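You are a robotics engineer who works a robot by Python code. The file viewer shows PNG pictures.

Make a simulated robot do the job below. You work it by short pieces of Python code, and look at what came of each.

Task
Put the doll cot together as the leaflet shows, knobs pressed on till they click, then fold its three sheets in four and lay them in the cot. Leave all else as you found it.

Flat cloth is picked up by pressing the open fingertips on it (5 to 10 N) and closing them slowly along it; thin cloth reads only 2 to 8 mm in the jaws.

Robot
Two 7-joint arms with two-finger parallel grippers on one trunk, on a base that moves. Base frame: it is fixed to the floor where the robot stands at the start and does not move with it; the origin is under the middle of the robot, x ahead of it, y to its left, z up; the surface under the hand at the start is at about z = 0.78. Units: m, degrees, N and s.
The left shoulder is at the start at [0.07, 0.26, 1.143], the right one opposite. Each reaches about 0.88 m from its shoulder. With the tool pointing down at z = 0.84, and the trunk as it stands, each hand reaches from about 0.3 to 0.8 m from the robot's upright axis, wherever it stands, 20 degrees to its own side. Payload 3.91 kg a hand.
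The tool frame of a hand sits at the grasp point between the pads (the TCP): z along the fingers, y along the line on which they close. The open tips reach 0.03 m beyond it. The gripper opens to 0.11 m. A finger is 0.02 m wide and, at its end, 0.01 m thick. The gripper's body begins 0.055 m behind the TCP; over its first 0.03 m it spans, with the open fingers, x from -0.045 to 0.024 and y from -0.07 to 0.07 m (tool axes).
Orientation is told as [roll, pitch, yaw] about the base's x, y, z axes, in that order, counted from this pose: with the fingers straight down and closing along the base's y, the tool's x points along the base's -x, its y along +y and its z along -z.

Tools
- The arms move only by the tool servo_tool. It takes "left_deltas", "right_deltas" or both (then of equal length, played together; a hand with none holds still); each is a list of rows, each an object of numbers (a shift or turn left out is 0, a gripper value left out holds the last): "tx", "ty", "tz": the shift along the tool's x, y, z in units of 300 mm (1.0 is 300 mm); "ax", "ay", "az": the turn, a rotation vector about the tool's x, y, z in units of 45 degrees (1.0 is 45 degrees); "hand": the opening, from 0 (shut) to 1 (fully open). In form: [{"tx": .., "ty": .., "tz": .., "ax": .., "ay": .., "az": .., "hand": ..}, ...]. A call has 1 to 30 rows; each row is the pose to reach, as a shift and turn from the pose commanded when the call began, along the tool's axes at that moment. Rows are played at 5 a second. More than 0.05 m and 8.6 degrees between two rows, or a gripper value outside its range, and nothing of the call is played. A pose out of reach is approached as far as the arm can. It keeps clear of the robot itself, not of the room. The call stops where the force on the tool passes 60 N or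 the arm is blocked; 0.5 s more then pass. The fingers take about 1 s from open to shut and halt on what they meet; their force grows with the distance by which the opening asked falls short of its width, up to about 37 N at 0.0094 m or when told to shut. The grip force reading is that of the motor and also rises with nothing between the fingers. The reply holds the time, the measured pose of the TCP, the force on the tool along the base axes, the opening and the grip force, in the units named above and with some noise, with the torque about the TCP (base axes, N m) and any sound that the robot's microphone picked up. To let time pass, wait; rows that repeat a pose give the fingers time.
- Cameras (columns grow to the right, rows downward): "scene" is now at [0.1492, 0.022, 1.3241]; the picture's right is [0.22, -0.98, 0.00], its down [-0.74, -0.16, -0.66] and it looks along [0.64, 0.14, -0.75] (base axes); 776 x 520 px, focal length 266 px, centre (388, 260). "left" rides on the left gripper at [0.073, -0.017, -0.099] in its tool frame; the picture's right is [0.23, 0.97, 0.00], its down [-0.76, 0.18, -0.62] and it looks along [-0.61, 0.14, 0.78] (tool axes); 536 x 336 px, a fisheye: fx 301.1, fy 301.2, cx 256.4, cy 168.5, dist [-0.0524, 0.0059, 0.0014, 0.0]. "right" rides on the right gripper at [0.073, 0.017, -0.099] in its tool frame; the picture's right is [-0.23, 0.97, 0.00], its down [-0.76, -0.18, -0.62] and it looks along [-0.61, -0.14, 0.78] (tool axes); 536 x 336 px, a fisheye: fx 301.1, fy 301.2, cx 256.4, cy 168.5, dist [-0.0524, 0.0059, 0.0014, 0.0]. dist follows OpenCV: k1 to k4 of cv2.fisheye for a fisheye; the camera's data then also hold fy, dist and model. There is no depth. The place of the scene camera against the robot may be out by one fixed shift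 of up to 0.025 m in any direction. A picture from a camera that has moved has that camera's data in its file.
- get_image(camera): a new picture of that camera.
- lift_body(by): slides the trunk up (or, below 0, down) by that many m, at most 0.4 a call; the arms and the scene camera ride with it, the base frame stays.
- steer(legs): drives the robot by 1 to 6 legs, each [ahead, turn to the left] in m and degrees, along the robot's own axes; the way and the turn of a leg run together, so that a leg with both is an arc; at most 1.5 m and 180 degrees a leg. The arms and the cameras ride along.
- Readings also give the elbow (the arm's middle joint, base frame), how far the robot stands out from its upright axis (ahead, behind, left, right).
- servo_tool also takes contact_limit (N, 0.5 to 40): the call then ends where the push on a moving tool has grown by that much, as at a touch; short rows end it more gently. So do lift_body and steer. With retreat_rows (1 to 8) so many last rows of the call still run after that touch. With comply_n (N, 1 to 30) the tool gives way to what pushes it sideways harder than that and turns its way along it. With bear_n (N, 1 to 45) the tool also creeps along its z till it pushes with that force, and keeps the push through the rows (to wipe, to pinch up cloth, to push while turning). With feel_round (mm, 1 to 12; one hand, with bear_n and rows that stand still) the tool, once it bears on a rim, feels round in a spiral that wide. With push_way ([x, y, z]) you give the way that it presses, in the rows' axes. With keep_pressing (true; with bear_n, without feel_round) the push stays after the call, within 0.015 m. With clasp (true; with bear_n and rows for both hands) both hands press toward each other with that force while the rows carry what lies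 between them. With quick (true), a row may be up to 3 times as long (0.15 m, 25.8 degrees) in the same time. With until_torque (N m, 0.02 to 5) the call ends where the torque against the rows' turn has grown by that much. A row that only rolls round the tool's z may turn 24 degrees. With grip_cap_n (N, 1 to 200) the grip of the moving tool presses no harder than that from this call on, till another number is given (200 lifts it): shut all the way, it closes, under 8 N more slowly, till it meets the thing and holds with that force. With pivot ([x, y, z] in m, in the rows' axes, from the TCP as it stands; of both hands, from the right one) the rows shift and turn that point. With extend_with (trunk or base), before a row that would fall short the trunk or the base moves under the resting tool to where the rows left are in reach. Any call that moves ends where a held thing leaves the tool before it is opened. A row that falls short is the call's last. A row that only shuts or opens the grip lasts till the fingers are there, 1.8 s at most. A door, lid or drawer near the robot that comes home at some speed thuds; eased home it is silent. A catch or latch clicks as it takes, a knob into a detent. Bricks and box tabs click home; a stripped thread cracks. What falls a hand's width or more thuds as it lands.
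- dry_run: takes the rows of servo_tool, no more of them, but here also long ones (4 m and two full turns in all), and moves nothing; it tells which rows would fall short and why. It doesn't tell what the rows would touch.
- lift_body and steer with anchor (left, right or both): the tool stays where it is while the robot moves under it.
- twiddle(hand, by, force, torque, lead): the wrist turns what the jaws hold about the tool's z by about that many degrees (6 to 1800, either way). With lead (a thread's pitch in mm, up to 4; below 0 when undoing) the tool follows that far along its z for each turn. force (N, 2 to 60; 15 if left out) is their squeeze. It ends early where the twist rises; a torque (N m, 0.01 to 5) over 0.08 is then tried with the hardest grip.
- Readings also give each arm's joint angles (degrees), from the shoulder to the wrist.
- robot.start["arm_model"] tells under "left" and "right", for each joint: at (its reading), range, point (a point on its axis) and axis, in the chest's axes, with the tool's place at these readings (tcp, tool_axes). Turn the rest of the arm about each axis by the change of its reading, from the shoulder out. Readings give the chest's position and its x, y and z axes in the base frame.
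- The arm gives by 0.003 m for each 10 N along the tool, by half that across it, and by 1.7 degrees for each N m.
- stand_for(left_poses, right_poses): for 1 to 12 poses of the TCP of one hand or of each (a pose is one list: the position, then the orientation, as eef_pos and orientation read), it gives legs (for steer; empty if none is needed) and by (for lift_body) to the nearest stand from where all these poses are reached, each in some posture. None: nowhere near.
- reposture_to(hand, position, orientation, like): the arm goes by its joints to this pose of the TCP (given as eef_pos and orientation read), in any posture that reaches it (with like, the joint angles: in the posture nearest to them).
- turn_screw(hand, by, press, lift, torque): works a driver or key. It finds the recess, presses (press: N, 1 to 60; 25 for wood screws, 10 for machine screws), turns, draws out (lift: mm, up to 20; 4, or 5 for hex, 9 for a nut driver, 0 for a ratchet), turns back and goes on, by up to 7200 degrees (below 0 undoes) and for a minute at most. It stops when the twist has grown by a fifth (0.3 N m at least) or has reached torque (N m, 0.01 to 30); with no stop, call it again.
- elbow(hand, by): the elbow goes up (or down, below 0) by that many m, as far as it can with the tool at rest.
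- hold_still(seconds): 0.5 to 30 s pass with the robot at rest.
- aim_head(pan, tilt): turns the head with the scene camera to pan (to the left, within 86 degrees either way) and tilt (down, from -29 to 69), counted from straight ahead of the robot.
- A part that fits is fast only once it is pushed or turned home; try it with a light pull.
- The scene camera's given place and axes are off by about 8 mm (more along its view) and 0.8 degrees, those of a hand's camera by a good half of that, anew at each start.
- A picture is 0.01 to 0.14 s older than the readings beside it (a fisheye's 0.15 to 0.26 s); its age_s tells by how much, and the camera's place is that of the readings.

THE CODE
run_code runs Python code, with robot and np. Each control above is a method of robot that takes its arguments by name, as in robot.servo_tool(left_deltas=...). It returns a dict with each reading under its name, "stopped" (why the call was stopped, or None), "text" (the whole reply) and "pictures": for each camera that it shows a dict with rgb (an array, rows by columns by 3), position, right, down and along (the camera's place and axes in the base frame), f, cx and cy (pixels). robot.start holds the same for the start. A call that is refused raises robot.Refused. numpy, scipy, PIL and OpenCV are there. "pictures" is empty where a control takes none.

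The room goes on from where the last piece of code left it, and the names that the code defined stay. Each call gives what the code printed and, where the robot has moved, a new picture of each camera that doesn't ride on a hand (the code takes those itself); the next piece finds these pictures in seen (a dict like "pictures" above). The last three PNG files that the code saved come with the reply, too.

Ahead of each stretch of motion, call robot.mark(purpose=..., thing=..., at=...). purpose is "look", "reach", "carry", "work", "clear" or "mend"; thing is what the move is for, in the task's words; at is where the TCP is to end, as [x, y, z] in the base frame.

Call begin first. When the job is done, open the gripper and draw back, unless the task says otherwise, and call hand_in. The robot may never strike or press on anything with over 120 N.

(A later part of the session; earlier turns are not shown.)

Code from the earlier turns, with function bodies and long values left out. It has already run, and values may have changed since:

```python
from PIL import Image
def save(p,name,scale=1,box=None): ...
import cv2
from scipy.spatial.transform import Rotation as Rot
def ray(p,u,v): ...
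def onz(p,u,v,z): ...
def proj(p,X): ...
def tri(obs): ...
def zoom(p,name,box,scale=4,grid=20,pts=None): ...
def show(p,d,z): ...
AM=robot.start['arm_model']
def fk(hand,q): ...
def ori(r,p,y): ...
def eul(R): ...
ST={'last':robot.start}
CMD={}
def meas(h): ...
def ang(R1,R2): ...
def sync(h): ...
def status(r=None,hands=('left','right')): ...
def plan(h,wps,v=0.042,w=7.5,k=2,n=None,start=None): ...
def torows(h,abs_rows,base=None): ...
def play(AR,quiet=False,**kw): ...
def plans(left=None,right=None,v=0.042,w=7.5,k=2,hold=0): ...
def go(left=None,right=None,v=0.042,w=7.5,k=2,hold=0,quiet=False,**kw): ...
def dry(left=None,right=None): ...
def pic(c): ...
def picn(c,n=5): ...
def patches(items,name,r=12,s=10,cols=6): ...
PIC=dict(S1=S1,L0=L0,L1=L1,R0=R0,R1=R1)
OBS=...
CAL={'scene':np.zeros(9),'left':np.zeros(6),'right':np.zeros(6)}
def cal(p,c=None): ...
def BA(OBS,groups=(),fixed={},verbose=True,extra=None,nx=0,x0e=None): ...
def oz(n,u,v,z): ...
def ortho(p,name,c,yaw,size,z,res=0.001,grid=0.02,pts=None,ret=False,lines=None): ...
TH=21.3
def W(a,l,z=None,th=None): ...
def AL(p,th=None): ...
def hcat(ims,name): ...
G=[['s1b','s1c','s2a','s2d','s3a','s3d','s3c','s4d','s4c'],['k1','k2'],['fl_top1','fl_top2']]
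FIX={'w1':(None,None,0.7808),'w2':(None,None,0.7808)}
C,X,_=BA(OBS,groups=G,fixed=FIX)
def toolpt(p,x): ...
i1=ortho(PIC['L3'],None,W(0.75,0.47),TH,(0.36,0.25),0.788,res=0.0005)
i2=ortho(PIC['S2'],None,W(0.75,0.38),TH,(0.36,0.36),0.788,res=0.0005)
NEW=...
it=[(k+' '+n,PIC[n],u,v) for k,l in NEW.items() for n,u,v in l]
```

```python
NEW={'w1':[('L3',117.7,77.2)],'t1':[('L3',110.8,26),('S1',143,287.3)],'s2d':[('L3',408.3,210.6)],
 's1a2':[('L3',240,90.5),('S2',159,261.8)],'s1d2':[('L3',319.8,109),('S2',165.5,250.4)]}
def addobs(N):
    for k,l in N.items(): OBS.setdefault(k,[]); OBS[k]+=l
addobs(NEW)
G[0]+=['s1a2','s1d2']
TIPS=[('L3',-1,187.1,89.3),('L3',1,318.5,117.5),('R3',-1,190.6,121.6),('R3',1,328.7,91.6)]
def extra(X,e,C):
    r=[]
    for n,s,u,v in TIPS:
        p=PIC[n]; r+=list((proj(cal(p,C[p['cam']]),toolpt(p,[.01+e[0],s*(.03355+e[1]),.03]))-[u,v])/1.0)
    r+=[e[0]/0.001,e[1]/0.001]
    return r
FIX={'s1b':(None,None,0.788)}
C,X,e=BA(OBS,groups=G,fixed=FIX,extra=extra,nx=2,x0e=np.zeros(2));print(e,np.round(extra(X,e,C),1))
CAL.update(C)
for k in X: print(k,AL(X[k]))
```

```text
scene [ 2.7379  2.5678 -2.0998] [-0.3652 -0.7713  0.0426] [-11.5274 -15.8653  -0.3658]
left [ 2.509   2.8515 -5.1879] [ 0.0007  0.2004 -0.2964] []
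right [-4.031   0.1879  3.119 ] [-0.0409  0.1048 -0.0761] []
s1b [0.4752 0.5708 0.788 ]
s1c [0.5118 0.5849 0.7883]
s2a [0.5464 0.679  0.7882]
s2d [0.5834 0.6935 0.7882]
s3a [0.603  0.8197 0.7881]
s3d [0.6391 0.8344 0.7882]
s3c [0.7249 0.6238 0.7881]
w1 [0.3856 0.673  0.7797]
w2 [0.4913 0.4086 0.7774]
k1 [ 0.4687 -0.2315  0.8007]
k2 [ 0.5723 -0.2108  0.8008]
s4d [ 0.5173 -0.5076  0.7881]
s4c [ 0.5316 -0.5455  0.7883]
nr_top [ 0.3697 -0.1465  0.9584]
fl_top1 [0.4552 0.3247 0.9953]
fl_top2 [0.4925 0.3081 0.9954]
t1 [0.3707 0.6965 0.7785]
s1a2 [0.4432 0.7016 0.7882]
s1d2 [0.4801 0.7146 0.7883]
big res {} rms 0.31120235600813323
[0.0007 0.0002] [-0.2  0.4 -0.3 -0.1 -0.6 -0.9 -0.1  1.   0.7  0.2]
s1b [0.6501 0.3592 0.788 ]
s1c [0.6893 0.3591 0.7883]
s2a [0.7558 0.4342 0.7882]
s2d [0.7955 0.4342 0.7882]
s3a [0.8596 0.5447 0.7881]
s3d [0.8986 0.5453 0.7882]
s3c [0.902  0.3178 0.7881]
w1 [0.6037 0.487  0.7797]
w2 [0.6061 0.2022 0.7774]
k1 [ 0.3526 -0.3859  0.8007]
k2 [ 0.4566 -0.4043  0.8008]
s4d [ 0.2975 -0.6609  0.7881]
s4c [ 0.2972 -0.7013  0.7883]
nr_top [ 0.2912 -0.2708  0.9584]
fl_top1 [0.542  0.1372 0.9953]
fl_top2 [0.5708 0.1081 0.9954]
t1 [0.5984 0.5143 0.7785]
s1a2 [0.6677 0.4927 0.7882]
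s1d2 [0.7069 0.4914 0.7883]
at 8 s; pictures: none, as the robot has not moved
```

```python
gL=W(0.6834,0.379);gR=W(0.4103,-0.6812)
robot.mark(purpose='reach',thing='slats',at=[*gL,0.8115])
go(left=[([*W(0.6865,0.46),0.817],),([*W(0.6838,0.39),0.817],),([*gL,0.8115],)],right=[([*gR,0.8115],)],v=0.03,k=1.5)
PIC['L4']=picn('left',2);PIC['S3']=picn('scene',3)
i1=ortho(PIC['S3'],None,W(0.70,0.38),TH,(0.2,0.36),0.788,res=0.0005);i2=ortho(PIC['S3'],None,W(0.41,-0.68),TH,(0.3,0.15),0.788,res=0.0005);i3=ortho(PIC['L4'],None,W(0.70,0.38),TH,(0.2,0.16),0.788,res=0.0005)
hcat([i1,i2,i3],'b.png')
```

```text
t 9.9 stopped: None base [-0.0014, -0.0039, 0.0] chest z 1.1365
  left [0.4985, 0.6004, 0.8109] [0.0, -0.1, -70.5] F [-0.2, -0.1, 0.2] T [0.01, -0.03, 0.0] w 0.0671 gf 0.2 q [98.7, 61.5, -120.8, 71.3, -69.2, 11.3, 30.2] el [0.274, 0.58, 1.152]
  right [0.6303, -0.4849, 0.8116] [-0.2, -0.2, -158.7] F [0.0, 0.1, -0.1] T [0.0, -0.01, 0.01] w 0.0671 gf 0.1 q [94.9, 33.8, -128.5, 47.6, -65.0, 26.7, -93.1] el [0.398, -0.451, 1.146]
  >> left joints allow a turn about the tool's z of: [210.0, -150.0] | right joints allow a turn about the tool's z of: [280.0, -90.0]
at 10 s; pictures: scene, b.png
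```

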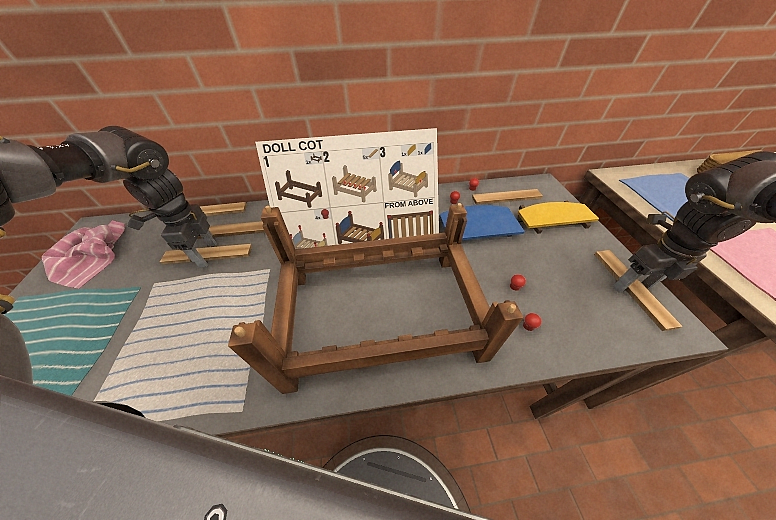

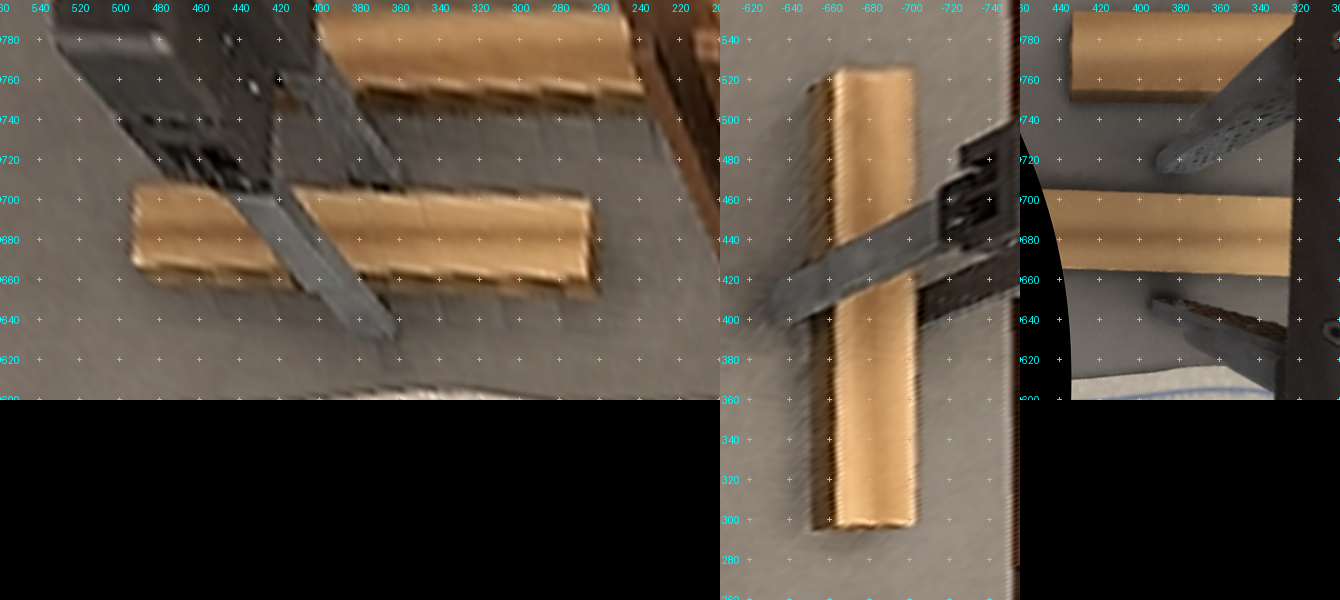

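```python
RY=ori(0,0,TH-180)
def grip(hands,g,**kw):
    return play({h:[(CMD[h][0],CMD[h][1],g)] for h in hands},**kw)
robot.mark(purpose='reach',thing='slats',at=[*gL,0.8115])
grip(['left','right'],0.0,grip_cap_n=28)
GR={h:meas(h) for h in('left','right')}
PIC['S4']=picn('scene',3)
L=[([*W(0.68,0.379),0.87],),([*W(0.52,0.36),1.05],ori(0,0,-100)),([*W(0.44,0.20),1.075],ori(0,0,-145)),([*W(0.431,0.0735),1.06],RY),([*W(0.431,0.0735),0.955],RY)]
R=[([*W(0.41,-0.68),0.87],),([*W(0.42,-0.45),1.04],),([*W(0.431,-0.2065),1.035],RY),([*W(0.431,-0.2065),0.955],RY)]
dry(left=L,right=R)
```

```text
t 11.4 stopped: None base [-0.0014, -0.0039, 0.0] chest z 1.1365
  left [0.4987, 0.6004, 0.8112] [-0.1, -0.1, -70.5] F [-0.2, 0.1, 0.1] T [-0.04, -0.02, -0.02] w 0.0394 gf 25.0 q [98.7, 61.5, -120.8, 71.1, -69.3, 11.4, 30.1] el [0.274, 0.58, 1.152]
  right [0.6301, -0.4851, 0.8111] [-0.2, -0.2, -158.7] F [0.0, 0.0, -0.1] T [0.02, -0.07, 0.01] w 0.0394 gf 25.0 q [94.9, 33.8, -128.5, 47.5, -65.0, 26.7, -93.1] el [0.398, -0.45, 1.145]
  >> left joints allow a turn about the tool's z of: [210.0, -150.0] | right joints allow a turn about the tool's z of: [280.0, -90.0]
21 rows: left hand would fall short: row 6, 7, 8, 9, 10, 11, 12 (row 6: joint 3, 5 at its end (1 is at the shoulder); short by 0.006 m and 1.0 degrees; another posture of the arm reaches the last pose; with extend_with the robot looks for a place from which the rows are in reach)
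at 11 s; pictures: scene
```

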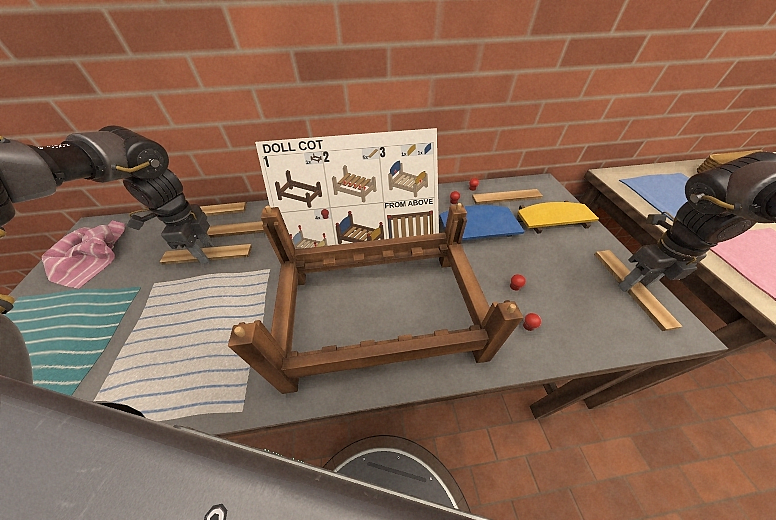

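```python
def shifted(wps,dz): return [(np.array(w[0])+[0,0,dz],)+tuple(w[1:]) for w in wps]
L=[([*W(0.52,0.36),1.05],ori(0,0,-100)),([*W(0.44,0.20),1.07],ori(0,0,-145)),([*W(0.431,0.0735),1.06],RY),([*W(0.431,0.0735),0.955],RY)]
R=[([*W(0.42,-0.45),1.04],),([*W(0.431,-0.2065),1.035],RY),([*W(0.431,-0.2065),0.955],RY)]
for dz in(0.06,0.10): dry(left=shifted(L,-dz),right=shifted(R,-dz))
```

```text
20 rows: left hand would fall short: row 6, 7, 8, 9 (row 6: joint 3, 5 at its end (1 is at the shoulder); short by 0.016 m and 2.0 degrees; another posture of the arm reaches the last pose; with extend_with the robot looks for a place from which the rows are in reach)
19 rows: left hand would fall short: row 6, 7, 13 (row 6: joint 3, 5 at its end (1 is at the shoulder); short by 0.011 m and 2.0 degrees; another posture of the arm reaches the last pose; with extend_with the robot looks for a place from which the rows are in reach)
at 11 s; pictures: scene
```

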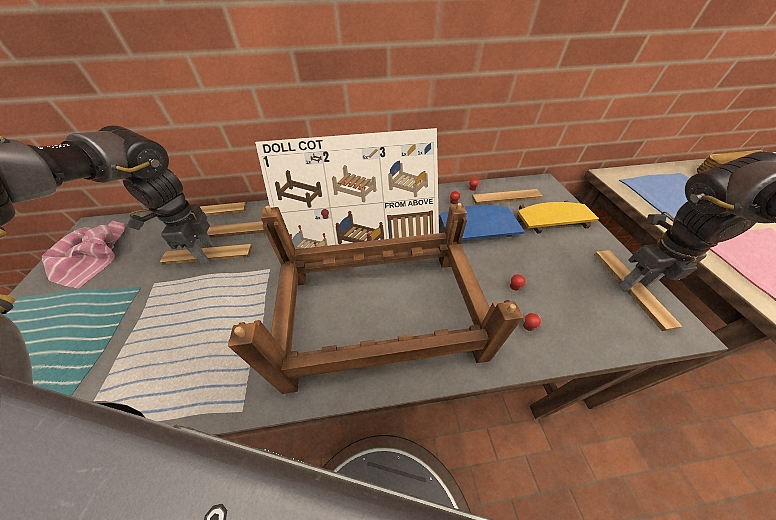

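```python
def fkfull(hand,q):
    m=AM[hand]; R=np.eye(3); t=np.zeros(3); pts=[];axs=[]
    for i in range(7):
        ax=np.array(m['axis'][i],float);ax/=np.linalg.norm(ax); p=np.array(m['point'][i])
        pts.append(R@p+t);axs.append(R@ax)
        Ri=cv2.Rodrigues(ax*np.radians(q[i]-m['at'][i]))[0]
        t=R@(p-Ri@p)+t; R=R@Ri
    return R@np.array(m['tcp'])+t, R@np.array(m['tool_axes']).T, np.array(pts),np.array(axs)
print(fkfull('left',[0]*7)[3]);print(fkfull('right',[0]*7)[3])
def chest(r=None):
    r=r or ST['last']; return np.array(r['chest position']),np.array(r['chest axes']).T
def mkchest(x,y,hd,z): return np.array([x,y,z]),Rot.from_euler('z',hd,degrees=True).as_matrix()
def ik(hand,p,R,q0,ch=None,iters=60,center=0.0):
    c,A=ch or chest(); p=A.T@(np.array(p)-c);R=A.T@R
    lim=np.array(AM[hand]['range'],float);q=np.clip(np.array(q0,float),lim[:,0]+1,lim[:,1]-1)
    for it in range(iters):
        pp,RR_,pts,axs=fkfull(hand,q)
        e=np.concatenate([p-pp,0.25*cv2.Rodrigues(R@RR_.T)[0].ravel()])
        J=np.vstack([np.cross(axs,pp-pts).T,0.25*axs.T])
        free=np.ones(7,bool)
        x=(q-lim.mean(1))/(lim[:,1]-lim[:,0])*2
        for _ in range(3):
            Jf=J*free; Ji=Jf.T@np.linalg.inv(Jf@Jf.T+2e-4*np.eye(6))
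            dq=Ji@e
            if center and it<iters-12: dq+=(np.eye(7)-Ji@Jf)@(-center*x**5*free)
            dq=np.degrees(dq);dq*=min(1,15/max(np.abs(dq).max(),1e-9))
            bad=((q+dq<lim[:,0]+1)&(dq<0)&(q<=lim[:,0]+1.01))|((q+dq>lim[:,1]-1)&(dq>0)&(q>=lim[:,1]-1.01))
            if not (bad&free).any(): break
            free&=~bad
        q=np.clip(q+dq,lim[:,0]+1,lim[:,1]-1)
        if np.linalg.norm(e)<2e-4 and (not center or it>=iters-12): break
    pp,RR_,pts,axs=fkfull(hand,q)
    return q,np.linalg.norm(p-pp),ang(R,RR_),A@pts[3]+c
def track(hand,wps,ch=None,q0=None,start=None,verbose=True):
    q=q0 if q0 is not None else ST['last'][hand+'_joint angles'];worst=0
    for i,(p,R,g) in enumerate(plan(hand,wps,start=start)):
        q,e,a,el=ik(hand,p,R,q,ch,iters=25,center=0.05);worst=max(worst,e+a*0.004)
        if verbose: print(i,AL(p).round(3),q.round(0),round(e,4),round(a,1),el.round(2))
    return q,worst
L=[([*W(0.68,0.379),0.87],),([*W(0.52,0.36),1.05],ori(0,0,-100)),([*W(0.44,0.20),1.075],ori(0,0,-145)),([*W(0.431,0.0735),1.06],RY),([*W(0.431,0.0735),0.955],RY),([*W(0.431,0.0735),0.87],RY)]
track('left',L)
```

```text
[[ 0.     -1.     -0.0001]
 [ 1.     -0.      0.0001]
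 [-0.0002 -0.      1.    ]
 [-0.     -1.     -0.    ]
 [ 1.      0.      0.0003]
 [ 0.0001 -1.      0.0001]
 [-0.0002  0.      1.    ]]
[[ 0.     -1.     -0.0001]
 [-1.      0.     -0.0002]
 [ 0.0002  0.0001 -1.    ]
 [ 0.     -1.     -0.0002]
 [-1.     -0.0001 -0.0001]
 [ 0.     -1.     -0.0001]
 [ 0.0001  0.0002 -1.    ]]
0 [0.683 0.379 0.823] [  99.   62. -118.   71.  -72.   10.   29.] 0.0 0.0 [0.27 0.58 1.15]
1 [0.678 0.379 0.852] [ 102.   63. -116.   73.  -77.   10.   29.] 0.0 0.0 [0.26 0.59 1.16]
2 [0.662 0.377 0.887] [ 109.   66. -117.   79.  -82.    9.   28.] 0.0 0.0 [0.25 0.59 1.18]
3 [0.637 0.374 0.919] [ 121.   68. -126.   88.  -83.   12.   29.] 0.0 0.0 [0.22 0.6  1.21]
4 [0.609 0.371 0.95 ] [ 135.   68. -138.   97.  -83.   15.   29.] 0.0 0.0 [0.2  0.6  1.23]
5 [0.582 0.367 0.981] [ 146.   68. -146.  104.  -83.   18.   29.] 0.0091 0.5 [0.18 0.6  1.26]
6 [0.554 0.364 1.012] [ 150.   66. -146.  110.  -83.   20.   30.] 0.0349 1.7 [0.18 0.6  1.27]
7 [0.529 0.357 1.038] [ 155.   64. -146.  117.  -83.   23.   32.] 0.0503 1.9 [0.17 0.59 1.29]
8 [0.51  0.34  1.052] [ 159.   62. -146.  123.  -83.   26.   32.] 0.045 1.3 [0.16 0.59 1.31]
9 [0.497 0.314 1.057] [ 163.   61. -146.  127.  -83.   29.   29.] 0.0244 0.7 [0.15 0.58 1.32]
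10 [0.484 0.288 1.061] [ 165.   61. -146.  130.  -83.   32.   24.] 0.0014 0.0 [0.15 0.58 1.32]
11 [0.471 0.261 1.065] [ 161.   60. -137.  133.  -83.   34.   24.] 0.0 0.0 [0.16 0.58 1.33]
12 [0.457 0.235 1.07 ] [ 155.   59. -128.  137.  -83.   36.   24.] 0.0 0.0 [0.18 0.57 1.33]
13 [0.446 0.207 1.072] [ 151.   56. -121.  139.  -81.   37.   25.] 0.0 0.0 [0.2  0.56 1.34]
14 [0.439 0.172 1.071] [ 147.   51. -116.  140.  -77.   37.   27.] 0.0 0.0 [0.22 0.54 1.35]
15 [0.435 0.131 1.067] [ 142.   45. -112.  139.  -73.   35.   30.] 0.0 0.0 [0.26 0.51 1.36]
16 [0.433 0.095 1.058] [ 138.   39. -110.  137.  -71.   33.   31.] 0.0 0.0 [0.29 0.48 1.36]
17 [0.431 0.076 1.033] [ 133.   36. -110.  137.  -69.   28.   32.] 0.0 0.0 [0.31 0.46 1.35]
18 [0.431 0.073 0.994] [ 128.   35. -111.  139.  -68.   21.   34.] 0.0 0.0 [0.34 0.45 1.33]
19 [0.431 0.073 0.953] [ 122.   34. -113.  140.  -67.   13.   34.] 0.0 0.0 [0.36 0.45 1.3 ]
20 [0.431 0.073 0.911] [ 115.   33. -115.  139.  -67.    5.   34.] 0.0 0.0 [0.38 0.44 1.27]
21 [0.431 0.073 0.882] [ 110.   33. -117.  138.  -67.    0.   33.] 0.0 0.0 [0.39 0.44 1.24]
22 [0.431 0.073 0.87 ] [ 108.   33. -117.  138.  -67.   -2.   33.] 0.0 0.0 [0.39 0.44 1.23]
at 11 s; pictures: none, as the robot has not moved
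```

```python
def tilt(R,deg,az):
    """lean the fingers by deg toward the horizontal direction az (base yaw)"""
    ax=np.array([np.sin(np.radians(az)),-np.cos(np.radians(az)),0]); return Rot.from_rotvec(ax*np.radians(deg)).as_matrix()@R
L=[([*W(0.68,0.379),0.86],),([*W(0.50,0.31),0.96],tilt(ori(0,0,-100),8,80)),([*W(0.445,0.245),1.068],tilt(ori(0,0,-135),6,80)),([*W(0.431,0.0735),1.065],RY),([*W(0.431,0.0735),0.955],RY)]
R=[([*W(0.41,-0.68),0.87],),([*W(0.42,-0.45),1.04],),([*W(0.431,-0.2065),1.035],RY),([*W(0.431,-0.2065),0.955],RY)]
dry(left=L,right=R)
```

```text
20 rows: every row is in reach
at 11 s; pictures: scene
```

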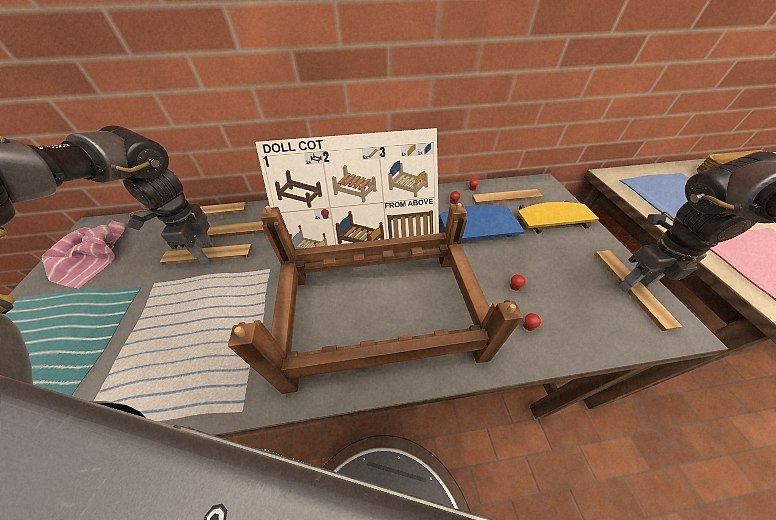

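```python
L[-1]=([*W(0.431,0.070),0.985],RY);L[-2]=([*W(0.431,0.070),1.065],RY);R[-1]=([*W(0.431,-0.2065),0.975],RY)
robot.mark(purpose='carry',thing='slats',at=[*W(0.431,0.070),0.985])
go(left=L,right=R,v=0.038)
PIC['L5']=picn('left',4);PIC['R5']=picn('right',4);PIC['S5']=picn('scene',4)
save(PIC['L5'],'l.png',2.5);save(PIC['R5'],'r.png',2.5)
```

```text
t 16.1 stopped: None base [-0.0014, -0.0039, 0.0] chest z 1.1364
  left [0.3739, 0.2215, 0.9833] [-0.1, 0.1, -158.7] F [-0.1, 0.0, -0.4] T [0.01, -0.01, 0.0] w 0.039 gf 25.2 q [131.9, 31.6, -120.6, 139.4, -59.7, 18.1, 34.3] el [0.331, 0.435, 1.35]
  right [0.4758, -0.0348, 0.9738] [0.1, 0.3, -158.7] F [0.2, 0.3, -0.9] T [-0.03, 0.03, 0.01] w 0.039 gf 25.2 q [119.5, 4.0, -111.8, 102.9, -64.3, 24.1, -12.5] el [0.406, -0.258, 1.313]
  >> left joints allow a turn about the tool's z of: [200.0, -140.0] | right joints allow a turn about the tool's z of: [180.0, -170.0]
at 16 s; pictures: scene, l.png, r.png
```

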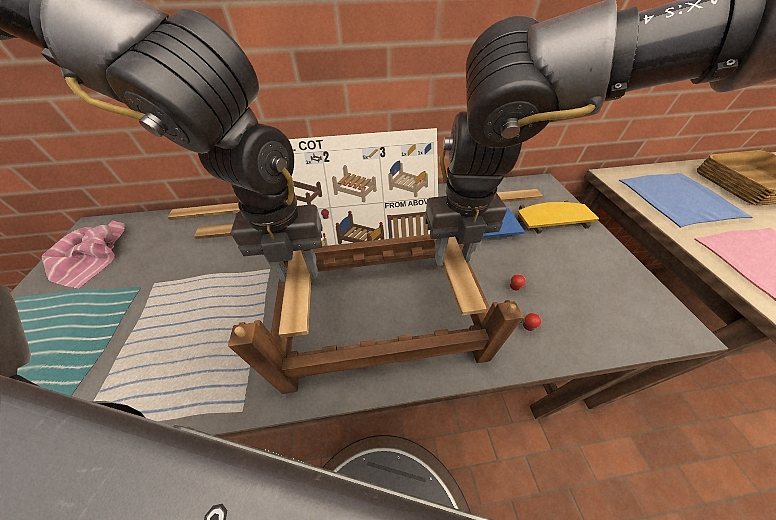

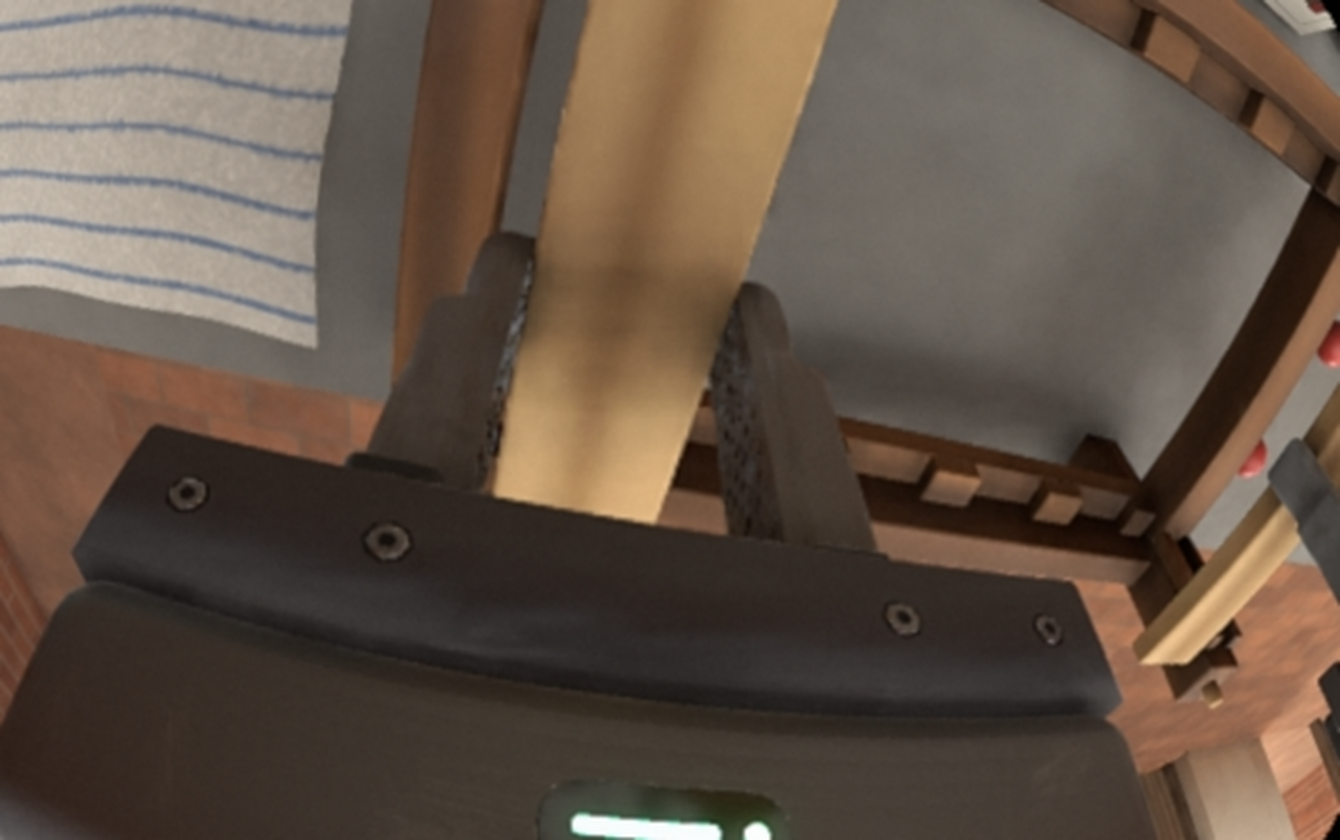

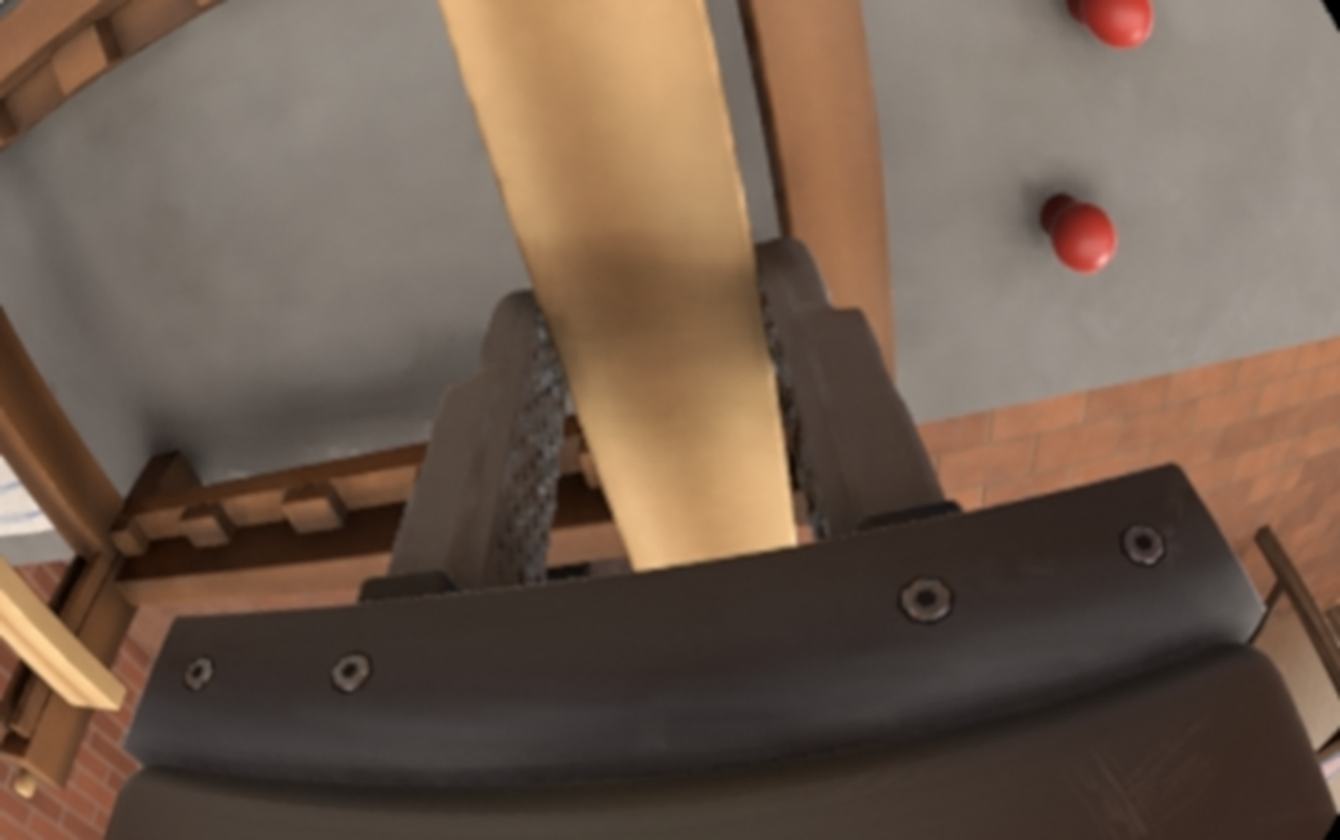

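```python
def zoomi(p,box,scale,grid=10,pts=None,gain=1.0):
    q=dict(p);q['rgb']=np.clip(255*(np.array(p['rgb'])/255.)**(1/gain),0,255)
    zoom(cal(q) if 'cam' in q else q,'_t.png',box,scale,grid,pts); im=Image.open('_t.png').copy(); import os; os.remove('_t.png'); return im
def vcat(ims,name=None):
    o=Image.new('RGB',(max(i.width for i in ims),sum(i.height for i in ims)));y=0
    for i in ims:o.paste(i,(0,y));y+=i.height
    if name:o.save(name)
    return o
vcat([zoomi(PIC['L5'],(330,150,510,295),6,gain=1.5),zoomi(PIC['L5'],(410,0,536,90),6,gain=1.5)],'a.png')
vcat([zoomi(PIC['R5'],(0,165,180,325),6,gain=1.5),zoomi(PIC['R5'],(0,0,100,65),6,gain=1.5)],'b.png')
vcat([zoomi(PIC['S1'],(275,228,465,290),8,gain=1.4),zoomi(PIC['S1'],(275,320,500,400),6.5,gain=1.4)],'c.png')
```

```text
at 16 s; pictures: a.png, b.png, c.png
```

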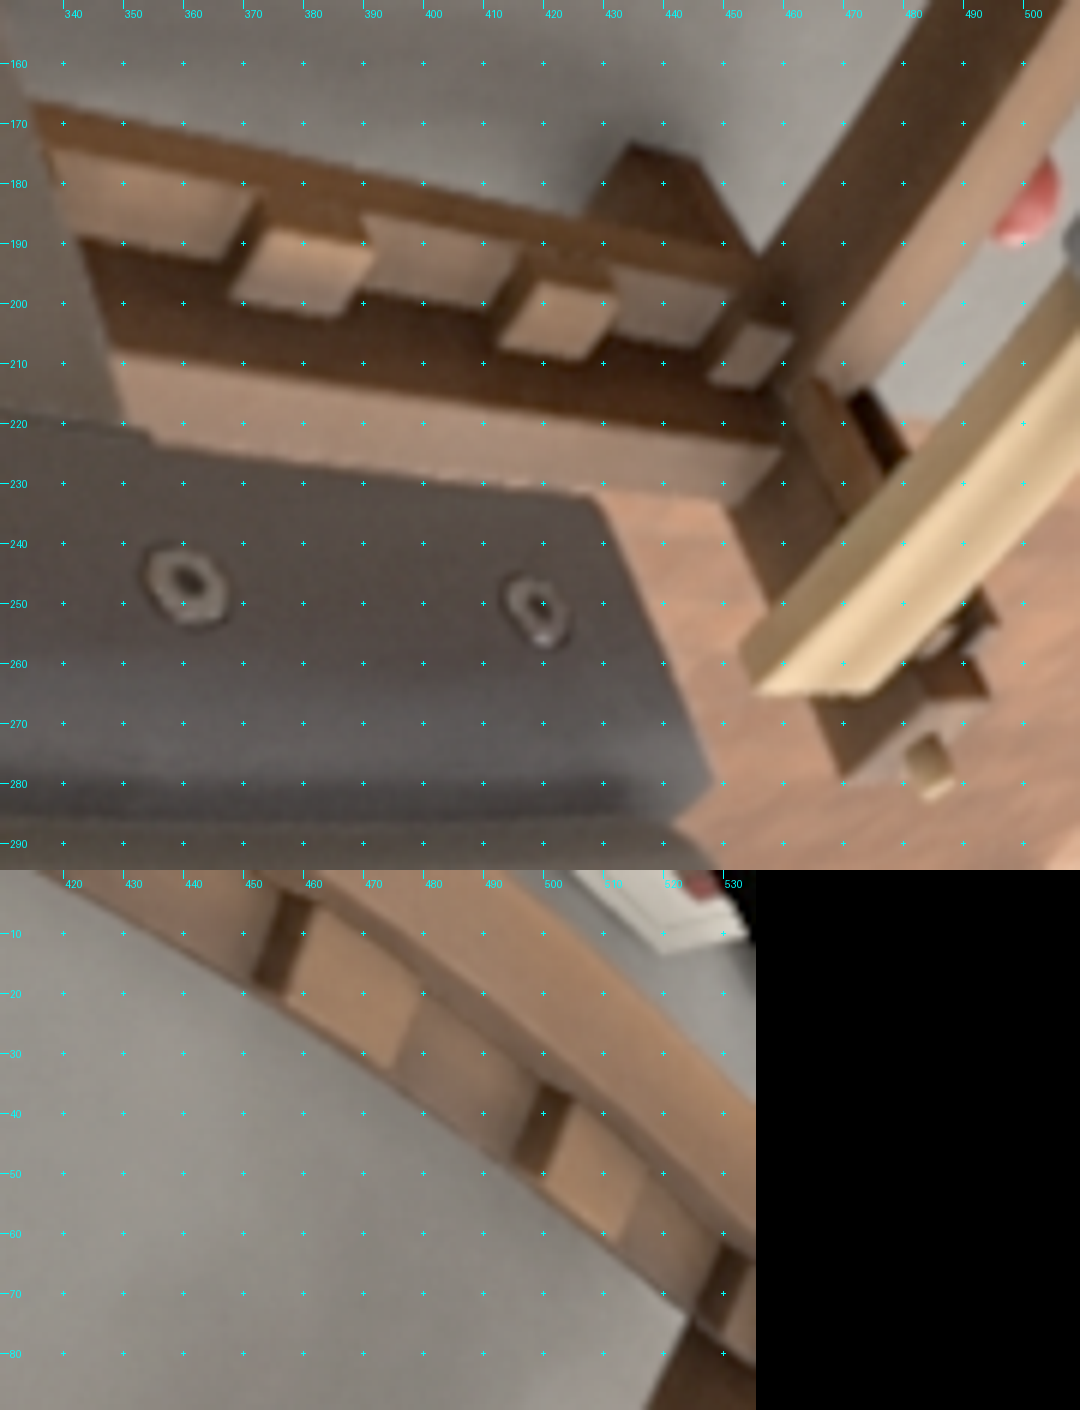

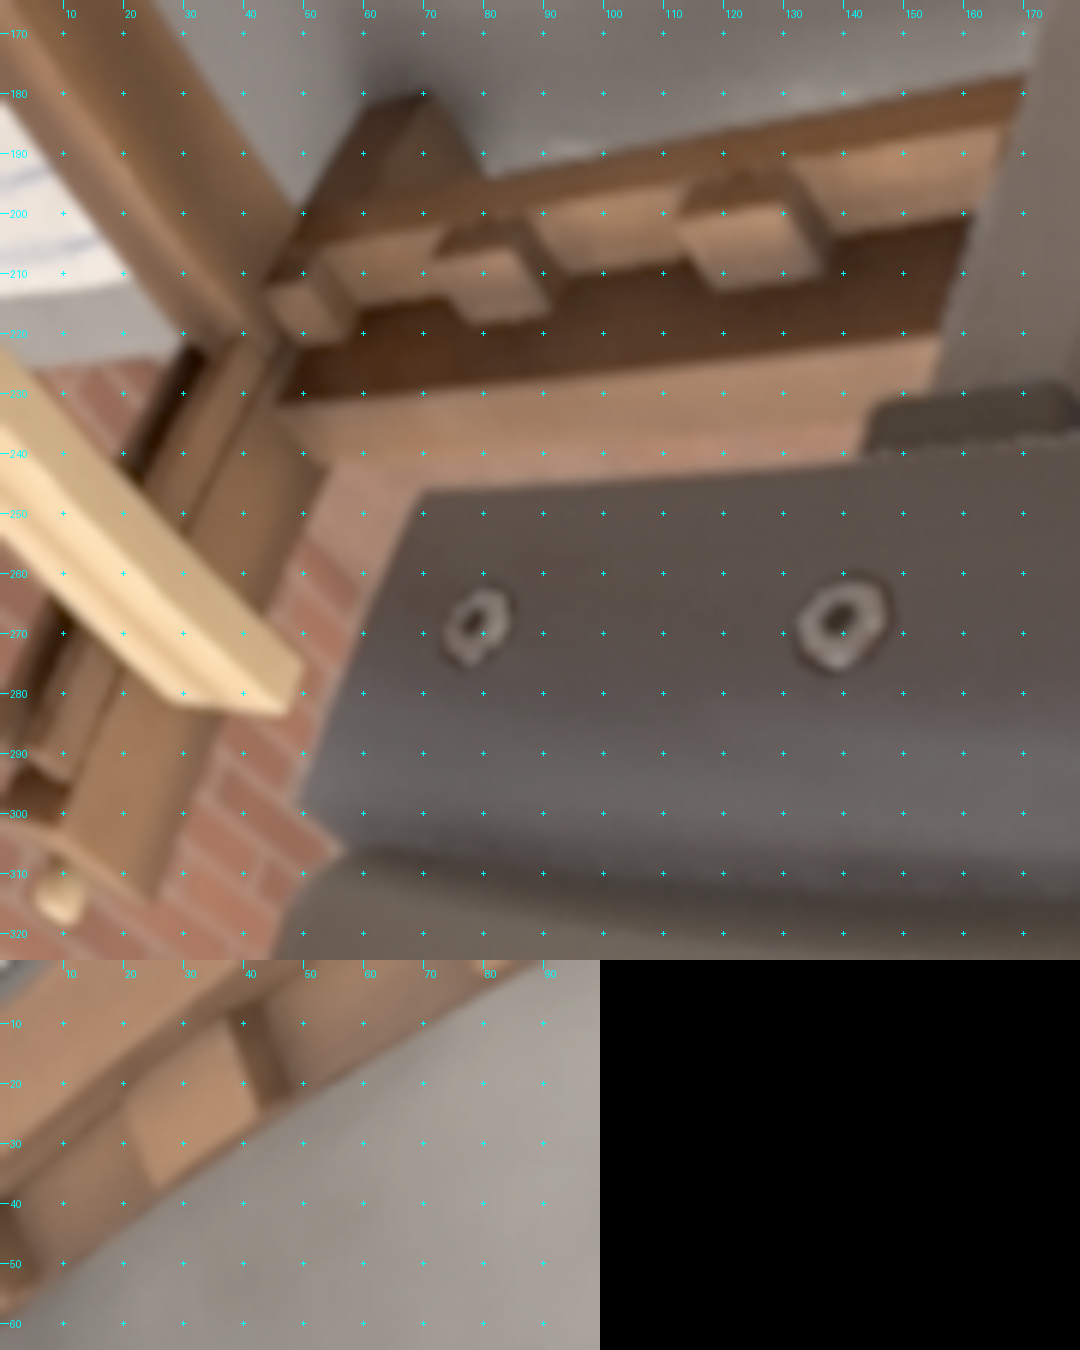

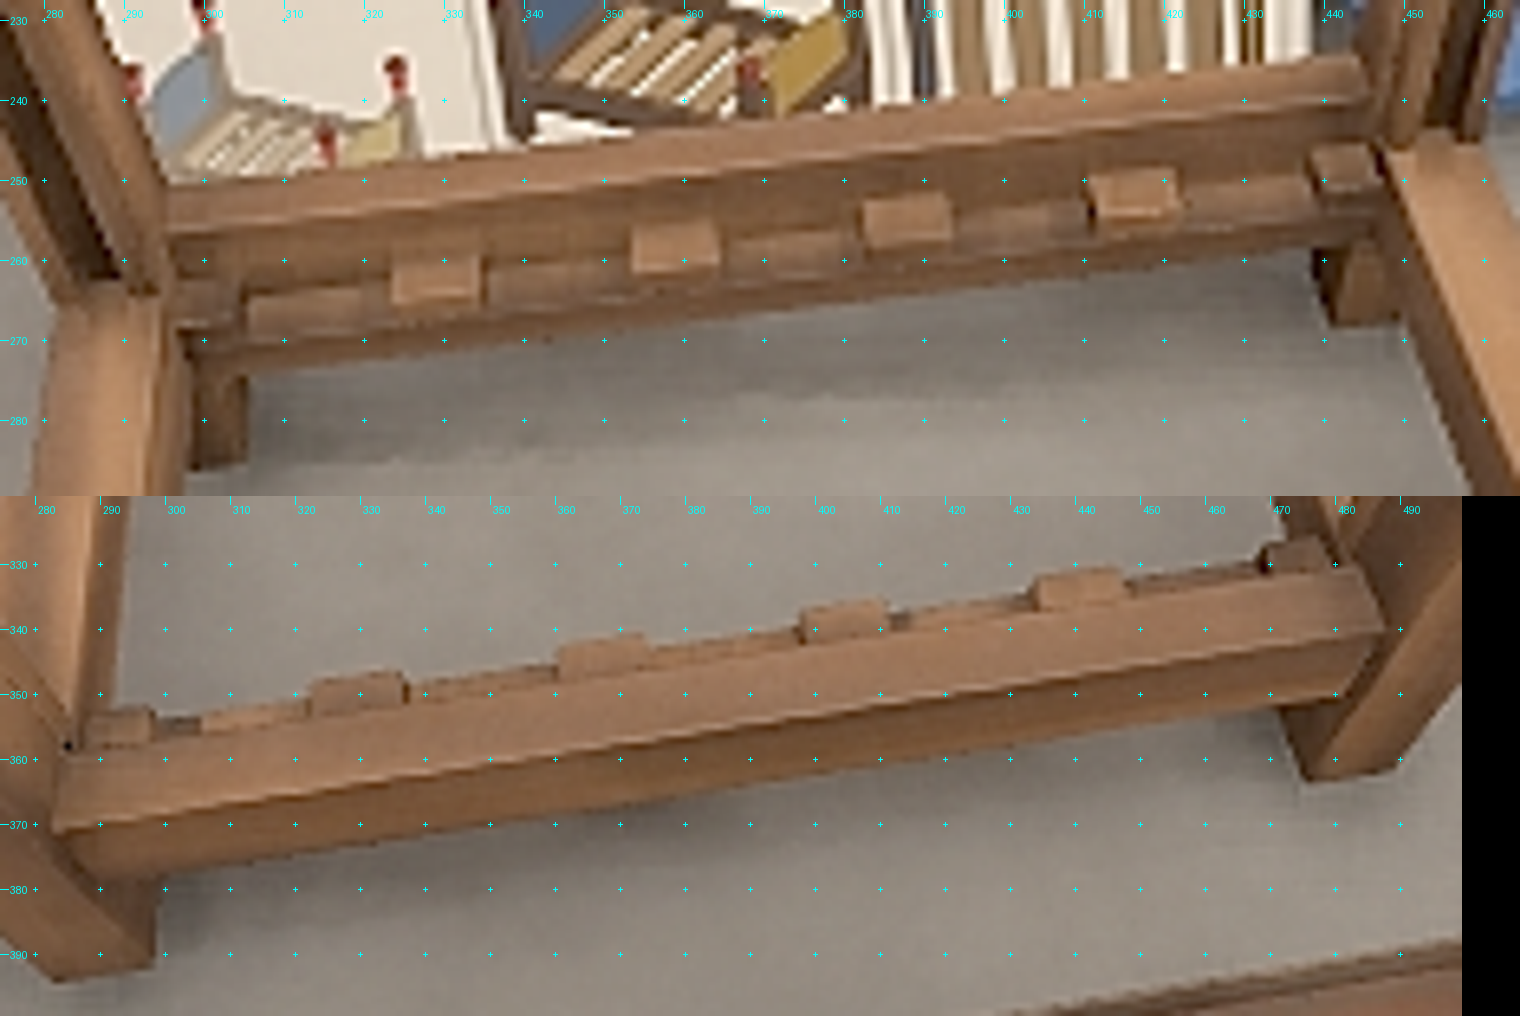

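```python
CP=dict(ca=0.431,cl=-0.0665,yaw=0.0,Wa=0.125,Ll=0.19,ps=0.015,zh=0.995,zf=0.958,zr=0.876,ai=0.115,ao=0.135,zb=0.85,zl=0.84,ab=0.097,P=0.07,hb=0.0125,peg=0.016,z0=0.779)
CK=list(CP)
def cotpt(c,u,v,z):
    t=c['yaw'];return W(c['ca']+u*np.cos(t)-v*np.sin(t),c['cl']+u*np.sin(t)+v*np.cos(t),z)
def feat(c,f):
    k=f[0]
    if k=='b':
        _,s,j,io,lr=f; return cotpt(c,s*c['ab' if io=='i' else 'ai'],(2.5-j)*c['P']+lr*c['hb'],c['zb'])
    if k=='l':
        _,s,j,lr=f; return cotpt(c,s*c['ab'],(2.5-j)*c['P']+lr*c['hb'],c['zl'])
    if k=='r':
        _,s,e,io=f; return cotpt(c,s*c['ai' if io=='i' else 'ao'],e*(c['Ll']-c['ps']),c['zr'])
    if k in'tf':
        _,s,e,du,dv=f; return cotpt(c,s*c['Wa']+du*c['ps'],e*c['Ll']+dv*c['ps'],c['z0'] if k=='f' else c['zh' if e>0 else 'zf'])
    if k=='p':
        _,s,e=f; return cotpt(c,s*c['Wa'],e*c['Ll'],c['zh' if e>0 else 'zf']+c['peg'])
CO=[]
def blk(n,s,j,il,ir,ol,orr):
    for io,lr,uv in(('i',1,il),('i',-1,ir),('o',1,ol),('o',-1,orr)):
        if uv: CO.append((n,('b',s,j,io,lr),uv))
blk('L5',-1,3,(374,187.3),(392,190.5),(367.5,199),(385.5,202.3));blk('L5',-1,4,(419.7,196),(433,199),(412.3,207),(426,209.5));blk('L5',-1,5,(454.3,203),None,(447.3,213),None)
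blk('L5',1,3,(457,21),(475,33),(462,4.5),(480,18));blk('L5',1,4,(500,51),(512.5,61.5),(505,37.5),(517,48))
blk('R5',-1,2,(112,202),(130,198.3),(118.5,213),(137,210.3));blk('R5',-1,1,(71.5,208),(85,205.7),(78,218.7),(91.5,217));blk('R5',-1,0,None,(50.5,211.5),None,(57.5,221.5))
blk('R5',1,1,(26,37.5),(42.5,25.5),(20,22.5),(36.5,9))
blk('S1',1,1,(323.7,266),(334.7,264.8),(323.3,260.5),(334,259.5));blk('S1',1,2,(353.7,261.7),(364.6,260.7),(353.2,256),(364,254.8));blk('S1',1,3,(382.7,258),(393.7,257),(382.3,252.5),(393,251.5));blk('S1',1,4,(411.7,255),(422,254),(410.7,249.3),(421,248.3))
blk('S1',-1,1,(322.5,348),(336.5,346.5),None,None);blk('S1',-1,2,(360,342.5),(374,340.7),None,None);blk('S1',-1,3,(397.5,337),(410.7,335.3),None,None);blk('S1',-1,4,(433.5,332),(447,330.3),None,None)
CO+=[('L5',('l',-1,3,1),(372,181)),('L5',('l',-1,4,1),(417,191)),('R5',('l',-1,2,-1),(131.5,192)),('R5',('l',1,1,-1),(48,22.5)),('L5',('l',1,3,1),(451.5,17)),
('L5',('r',-1,-1,'i'),(460,224)),('L5',('r',-1,-1,'o'),(450,233.5)),('R5',('r',-1,1,'i'),(45,232)),('R5',('r',-1,1,'o'),(54.5,242)),
('S1',('r',-1,1,'o'),(282.5,371)),('S1',('r',-1,-1,'o'),(487.5,340)),('S1',('r',1,1,'o'),(295,250.5)),('S1',('r',1,-1,'o'),(443.5,234.3)),
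('L5',('t',-1,-1,-1,1),(470,279.5)),('L5',('t',-1,-1,1,1),(484,266.5)),('L5',('t',-1,-1,1,-1),(494.5,265.7)),('L5',('f',-1,-1,1,1),(434.5,173)),('L5',('f',-1,-1,1,-1),(445.5,176)),('L5',('p',-1,-1),(485.5,281.5)),
('R5',('t',-1,1,-1,-1),(25,315)),('R5',('t',-1,1,1,-1),(9,303)),('R5',('f',-1,1,1,-1),(71,180)),('R5',('f',-1,1,1,1),(60.5,182)),('R5',('p',-1,1),(9,315.5)),
('S1',('f',-1,1,-1,1),(283,394.3)),('S1',('f',-1,1,-1,-1),(298.3,392)),('S1',('f',-1,-1,-1,1),(476,363.5)),('S1',('f',-1,-1,-1,-1),(489,361.7)),('S1',('f',1,1,-1,-1),(305.5,285.5)),('S1',('f',1,-1,-1,1),(441,268)),
('S1',('t',-1,1,-1,1),(230.3,346.8)),('S1',('t',-1,1,-1,-1),(254,345)),('S1',('t',-1,-1,-1,1),(502.3,321.5)),('S1',('t',-1,-1,-1,-1),(521,319)),('S1',('t',1,1,-1,1),(261.8,220.5)),('S1',('t',1,1,1,-1),(279,209.5)),
('L0',('t',1,1,-1,-1),(255,75)),('L0',('t',1,1,-1,1),(335.5,74.5)),('L0',('t',1,1,1,1),(337,141.5)),('L0',('t',1,1,1,-1),(263.3,149.7)),('L0',('p',1,1),(301.5,129)),
('R0',('t',-1,-1,-1,-1),(162,101.5)),('R0',('t',-1,-1,-1,1),(194,77)),('R0',('t',-1,-1,1,1),(223,111)),('R0',('t',-1,-1,1,-1),(191,132)),('R0',('p',-1,-1),(188,113))]
addobs({'k1':[('R5',434,95)],'k2':[('R5',447.5,7)]})
def extra2(X,e,C,det=False):
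    r=extra(X,e[:2],C); c=dict(zip(CK,e[2:])); Q={};D=[]
    for n,f,uv in CO:
        if n not in Q: Q[n]=cal(PIC[n],C[PIC[n]['cam']])
        d=proj(Q[n],feat(c,f))-uv; r+=list(d/(0.6 if n[0]=='S' else 1.0));D.append((n,f,d.round(1)))
    r.append((c['z0']-0.7795)/0.001)
    return D if det else r
C,X,e=BA(OBS,groups=G,fixed={},extra=extra2,nx=2+len(CK),x0e=np.array([0,0]+[CP[k] for k in CK]))
CP=dict(zip(CK,e[2:]));print({k:round(float(v),4) for k,v in CP.items()})
print([d for d in extra2(X,e,C,True) if np.linalg.norm(d[2])>1.5])
CAL.update(C)
```

```text
scene [ 2.8766  2.9675 -2.2486] [-0.1252 -0.8379  0.0242] [-13.4452 -17.3425  -0.9067]
left [ 1.6765  3.4995 -6.41  ] [-0.0808  0.4049 -0.4221] []
right [-3.7698  3.8865  3.1272] [ 0.937   0.1165 -0.6725] []
s1b [0.4751 0.5708 0.7892]
s1c [0.5116 0.585  0.7895]
s2a [0.5462 0.6793 0.7894]
s2d [0.5833 0.6938 0.7895]
s3a [0.6025 0.8205 0.7894]
s3d [0.6387 0.8354 0.7894]
s3c [0.7256 0.6246 0.7893]
w1 [0.3851 0.6726 0.7811]
w2 [0.4914 0.409  0.7777]
k1 [ 0.4686 -0.2317  0.8009]
k2 [ 0.5709 -0.2101  0.8014]
s4d [ 0.5184 -0.5077  0.7888]
s4c [ 0.5329 -0.5455  0.7891]
nr_top [ 0.3726 -0.1498  0.9529]
fl_top1 [0.4554 0.3247 0.9954]
fl_top2 [0.4933 0.3079 0.9955]
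t1 [0.3702 0.696  0.7797]
s1a2 [0.4428 0.7013 0.7894]
s1d2 [0.4797 0.7145 0.7895]
big res {'k1 R0': [0.0, 1.6], 'k1 R5': [0.1, 2.5], 's4d R1': [-0.2, 1.3], 's4c R1': [0.4, 1.3]} rms 0.6963929471148818
{'ca': 0.4314, 'cl': -0.068, 'yaw': 0.0028, 'Wa': 0.1257, 'Ll': 0.19, 'ps': 0.0146, 'zh': 0.9956, 'zf': 0.9566, 'zr': 0.8797, 'ai': 0.1165, 'ao': 0.136, 'zb': 0.8602, 'zl': 0.849, 'ab': 0.0987, 'P': 0.0681, 'hb': 0.0126, 'peg': 0.0118, 'z0': 0.7787}
[('R5', ('b', -1, 2, 'i', 1), array([ 1. , -1.6])), ('R5', ('b', -1, 2, 'i', -1), array([ 1.4, -0.9])), ('R5', ('b', -1, 2, 'o', 1), array([ 2.2, -1. ])), ('R5', ('b', -1, 2, 'o', -1), array([ 1.9, -0.8])), ('R5', ('b', -1, 1, 'o', 1), array([ 1.3, -1.3])), ('R5', ('b', -1, 1, 'o', -1), array([ 1.9, -1.4])), ('R5', ('b', -1, 0, 'o', -1), array([ 0.7, -1.5])), ('R5', ('b', 1, 1, 'i', 1), array([-33.8,  23.9])), ('R5', ('b', 1, 1, 'i', -1), array([-38.2,  25.7])), ('R5', ('b', 1, 1, 'o', 1), array([-33.2,  24.4])), ('R5', ('b', 1, 1, 'o', -1), array([-37.6,  26.9])), ('R5', ('l', -1, 2, -1), array([ 3. , -1.7])), ('R5', ('l', 1, 1, -1), array([-36.7,  25. ])), ('L5', ('r', -1, -1, 'o'), array([ 1.9, -0.1])), ('R5', ('r', -1, 1, 'o'), array([-1.6, -0.7])), ('R5', ('t', -1, 1, 1, -1), array([-1.7, -1.8])), ('R5', ('p', -1, 1), array([-2., -1.])), ('L0', ('t', 1, 1, -1, -1), array([-1.3,  6.6])), ('R0', ('t', -1, -1, -1, 1), array([ 1.3, -1.4]))]
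at 16 s; pictures: none, as the robot has not moved
```

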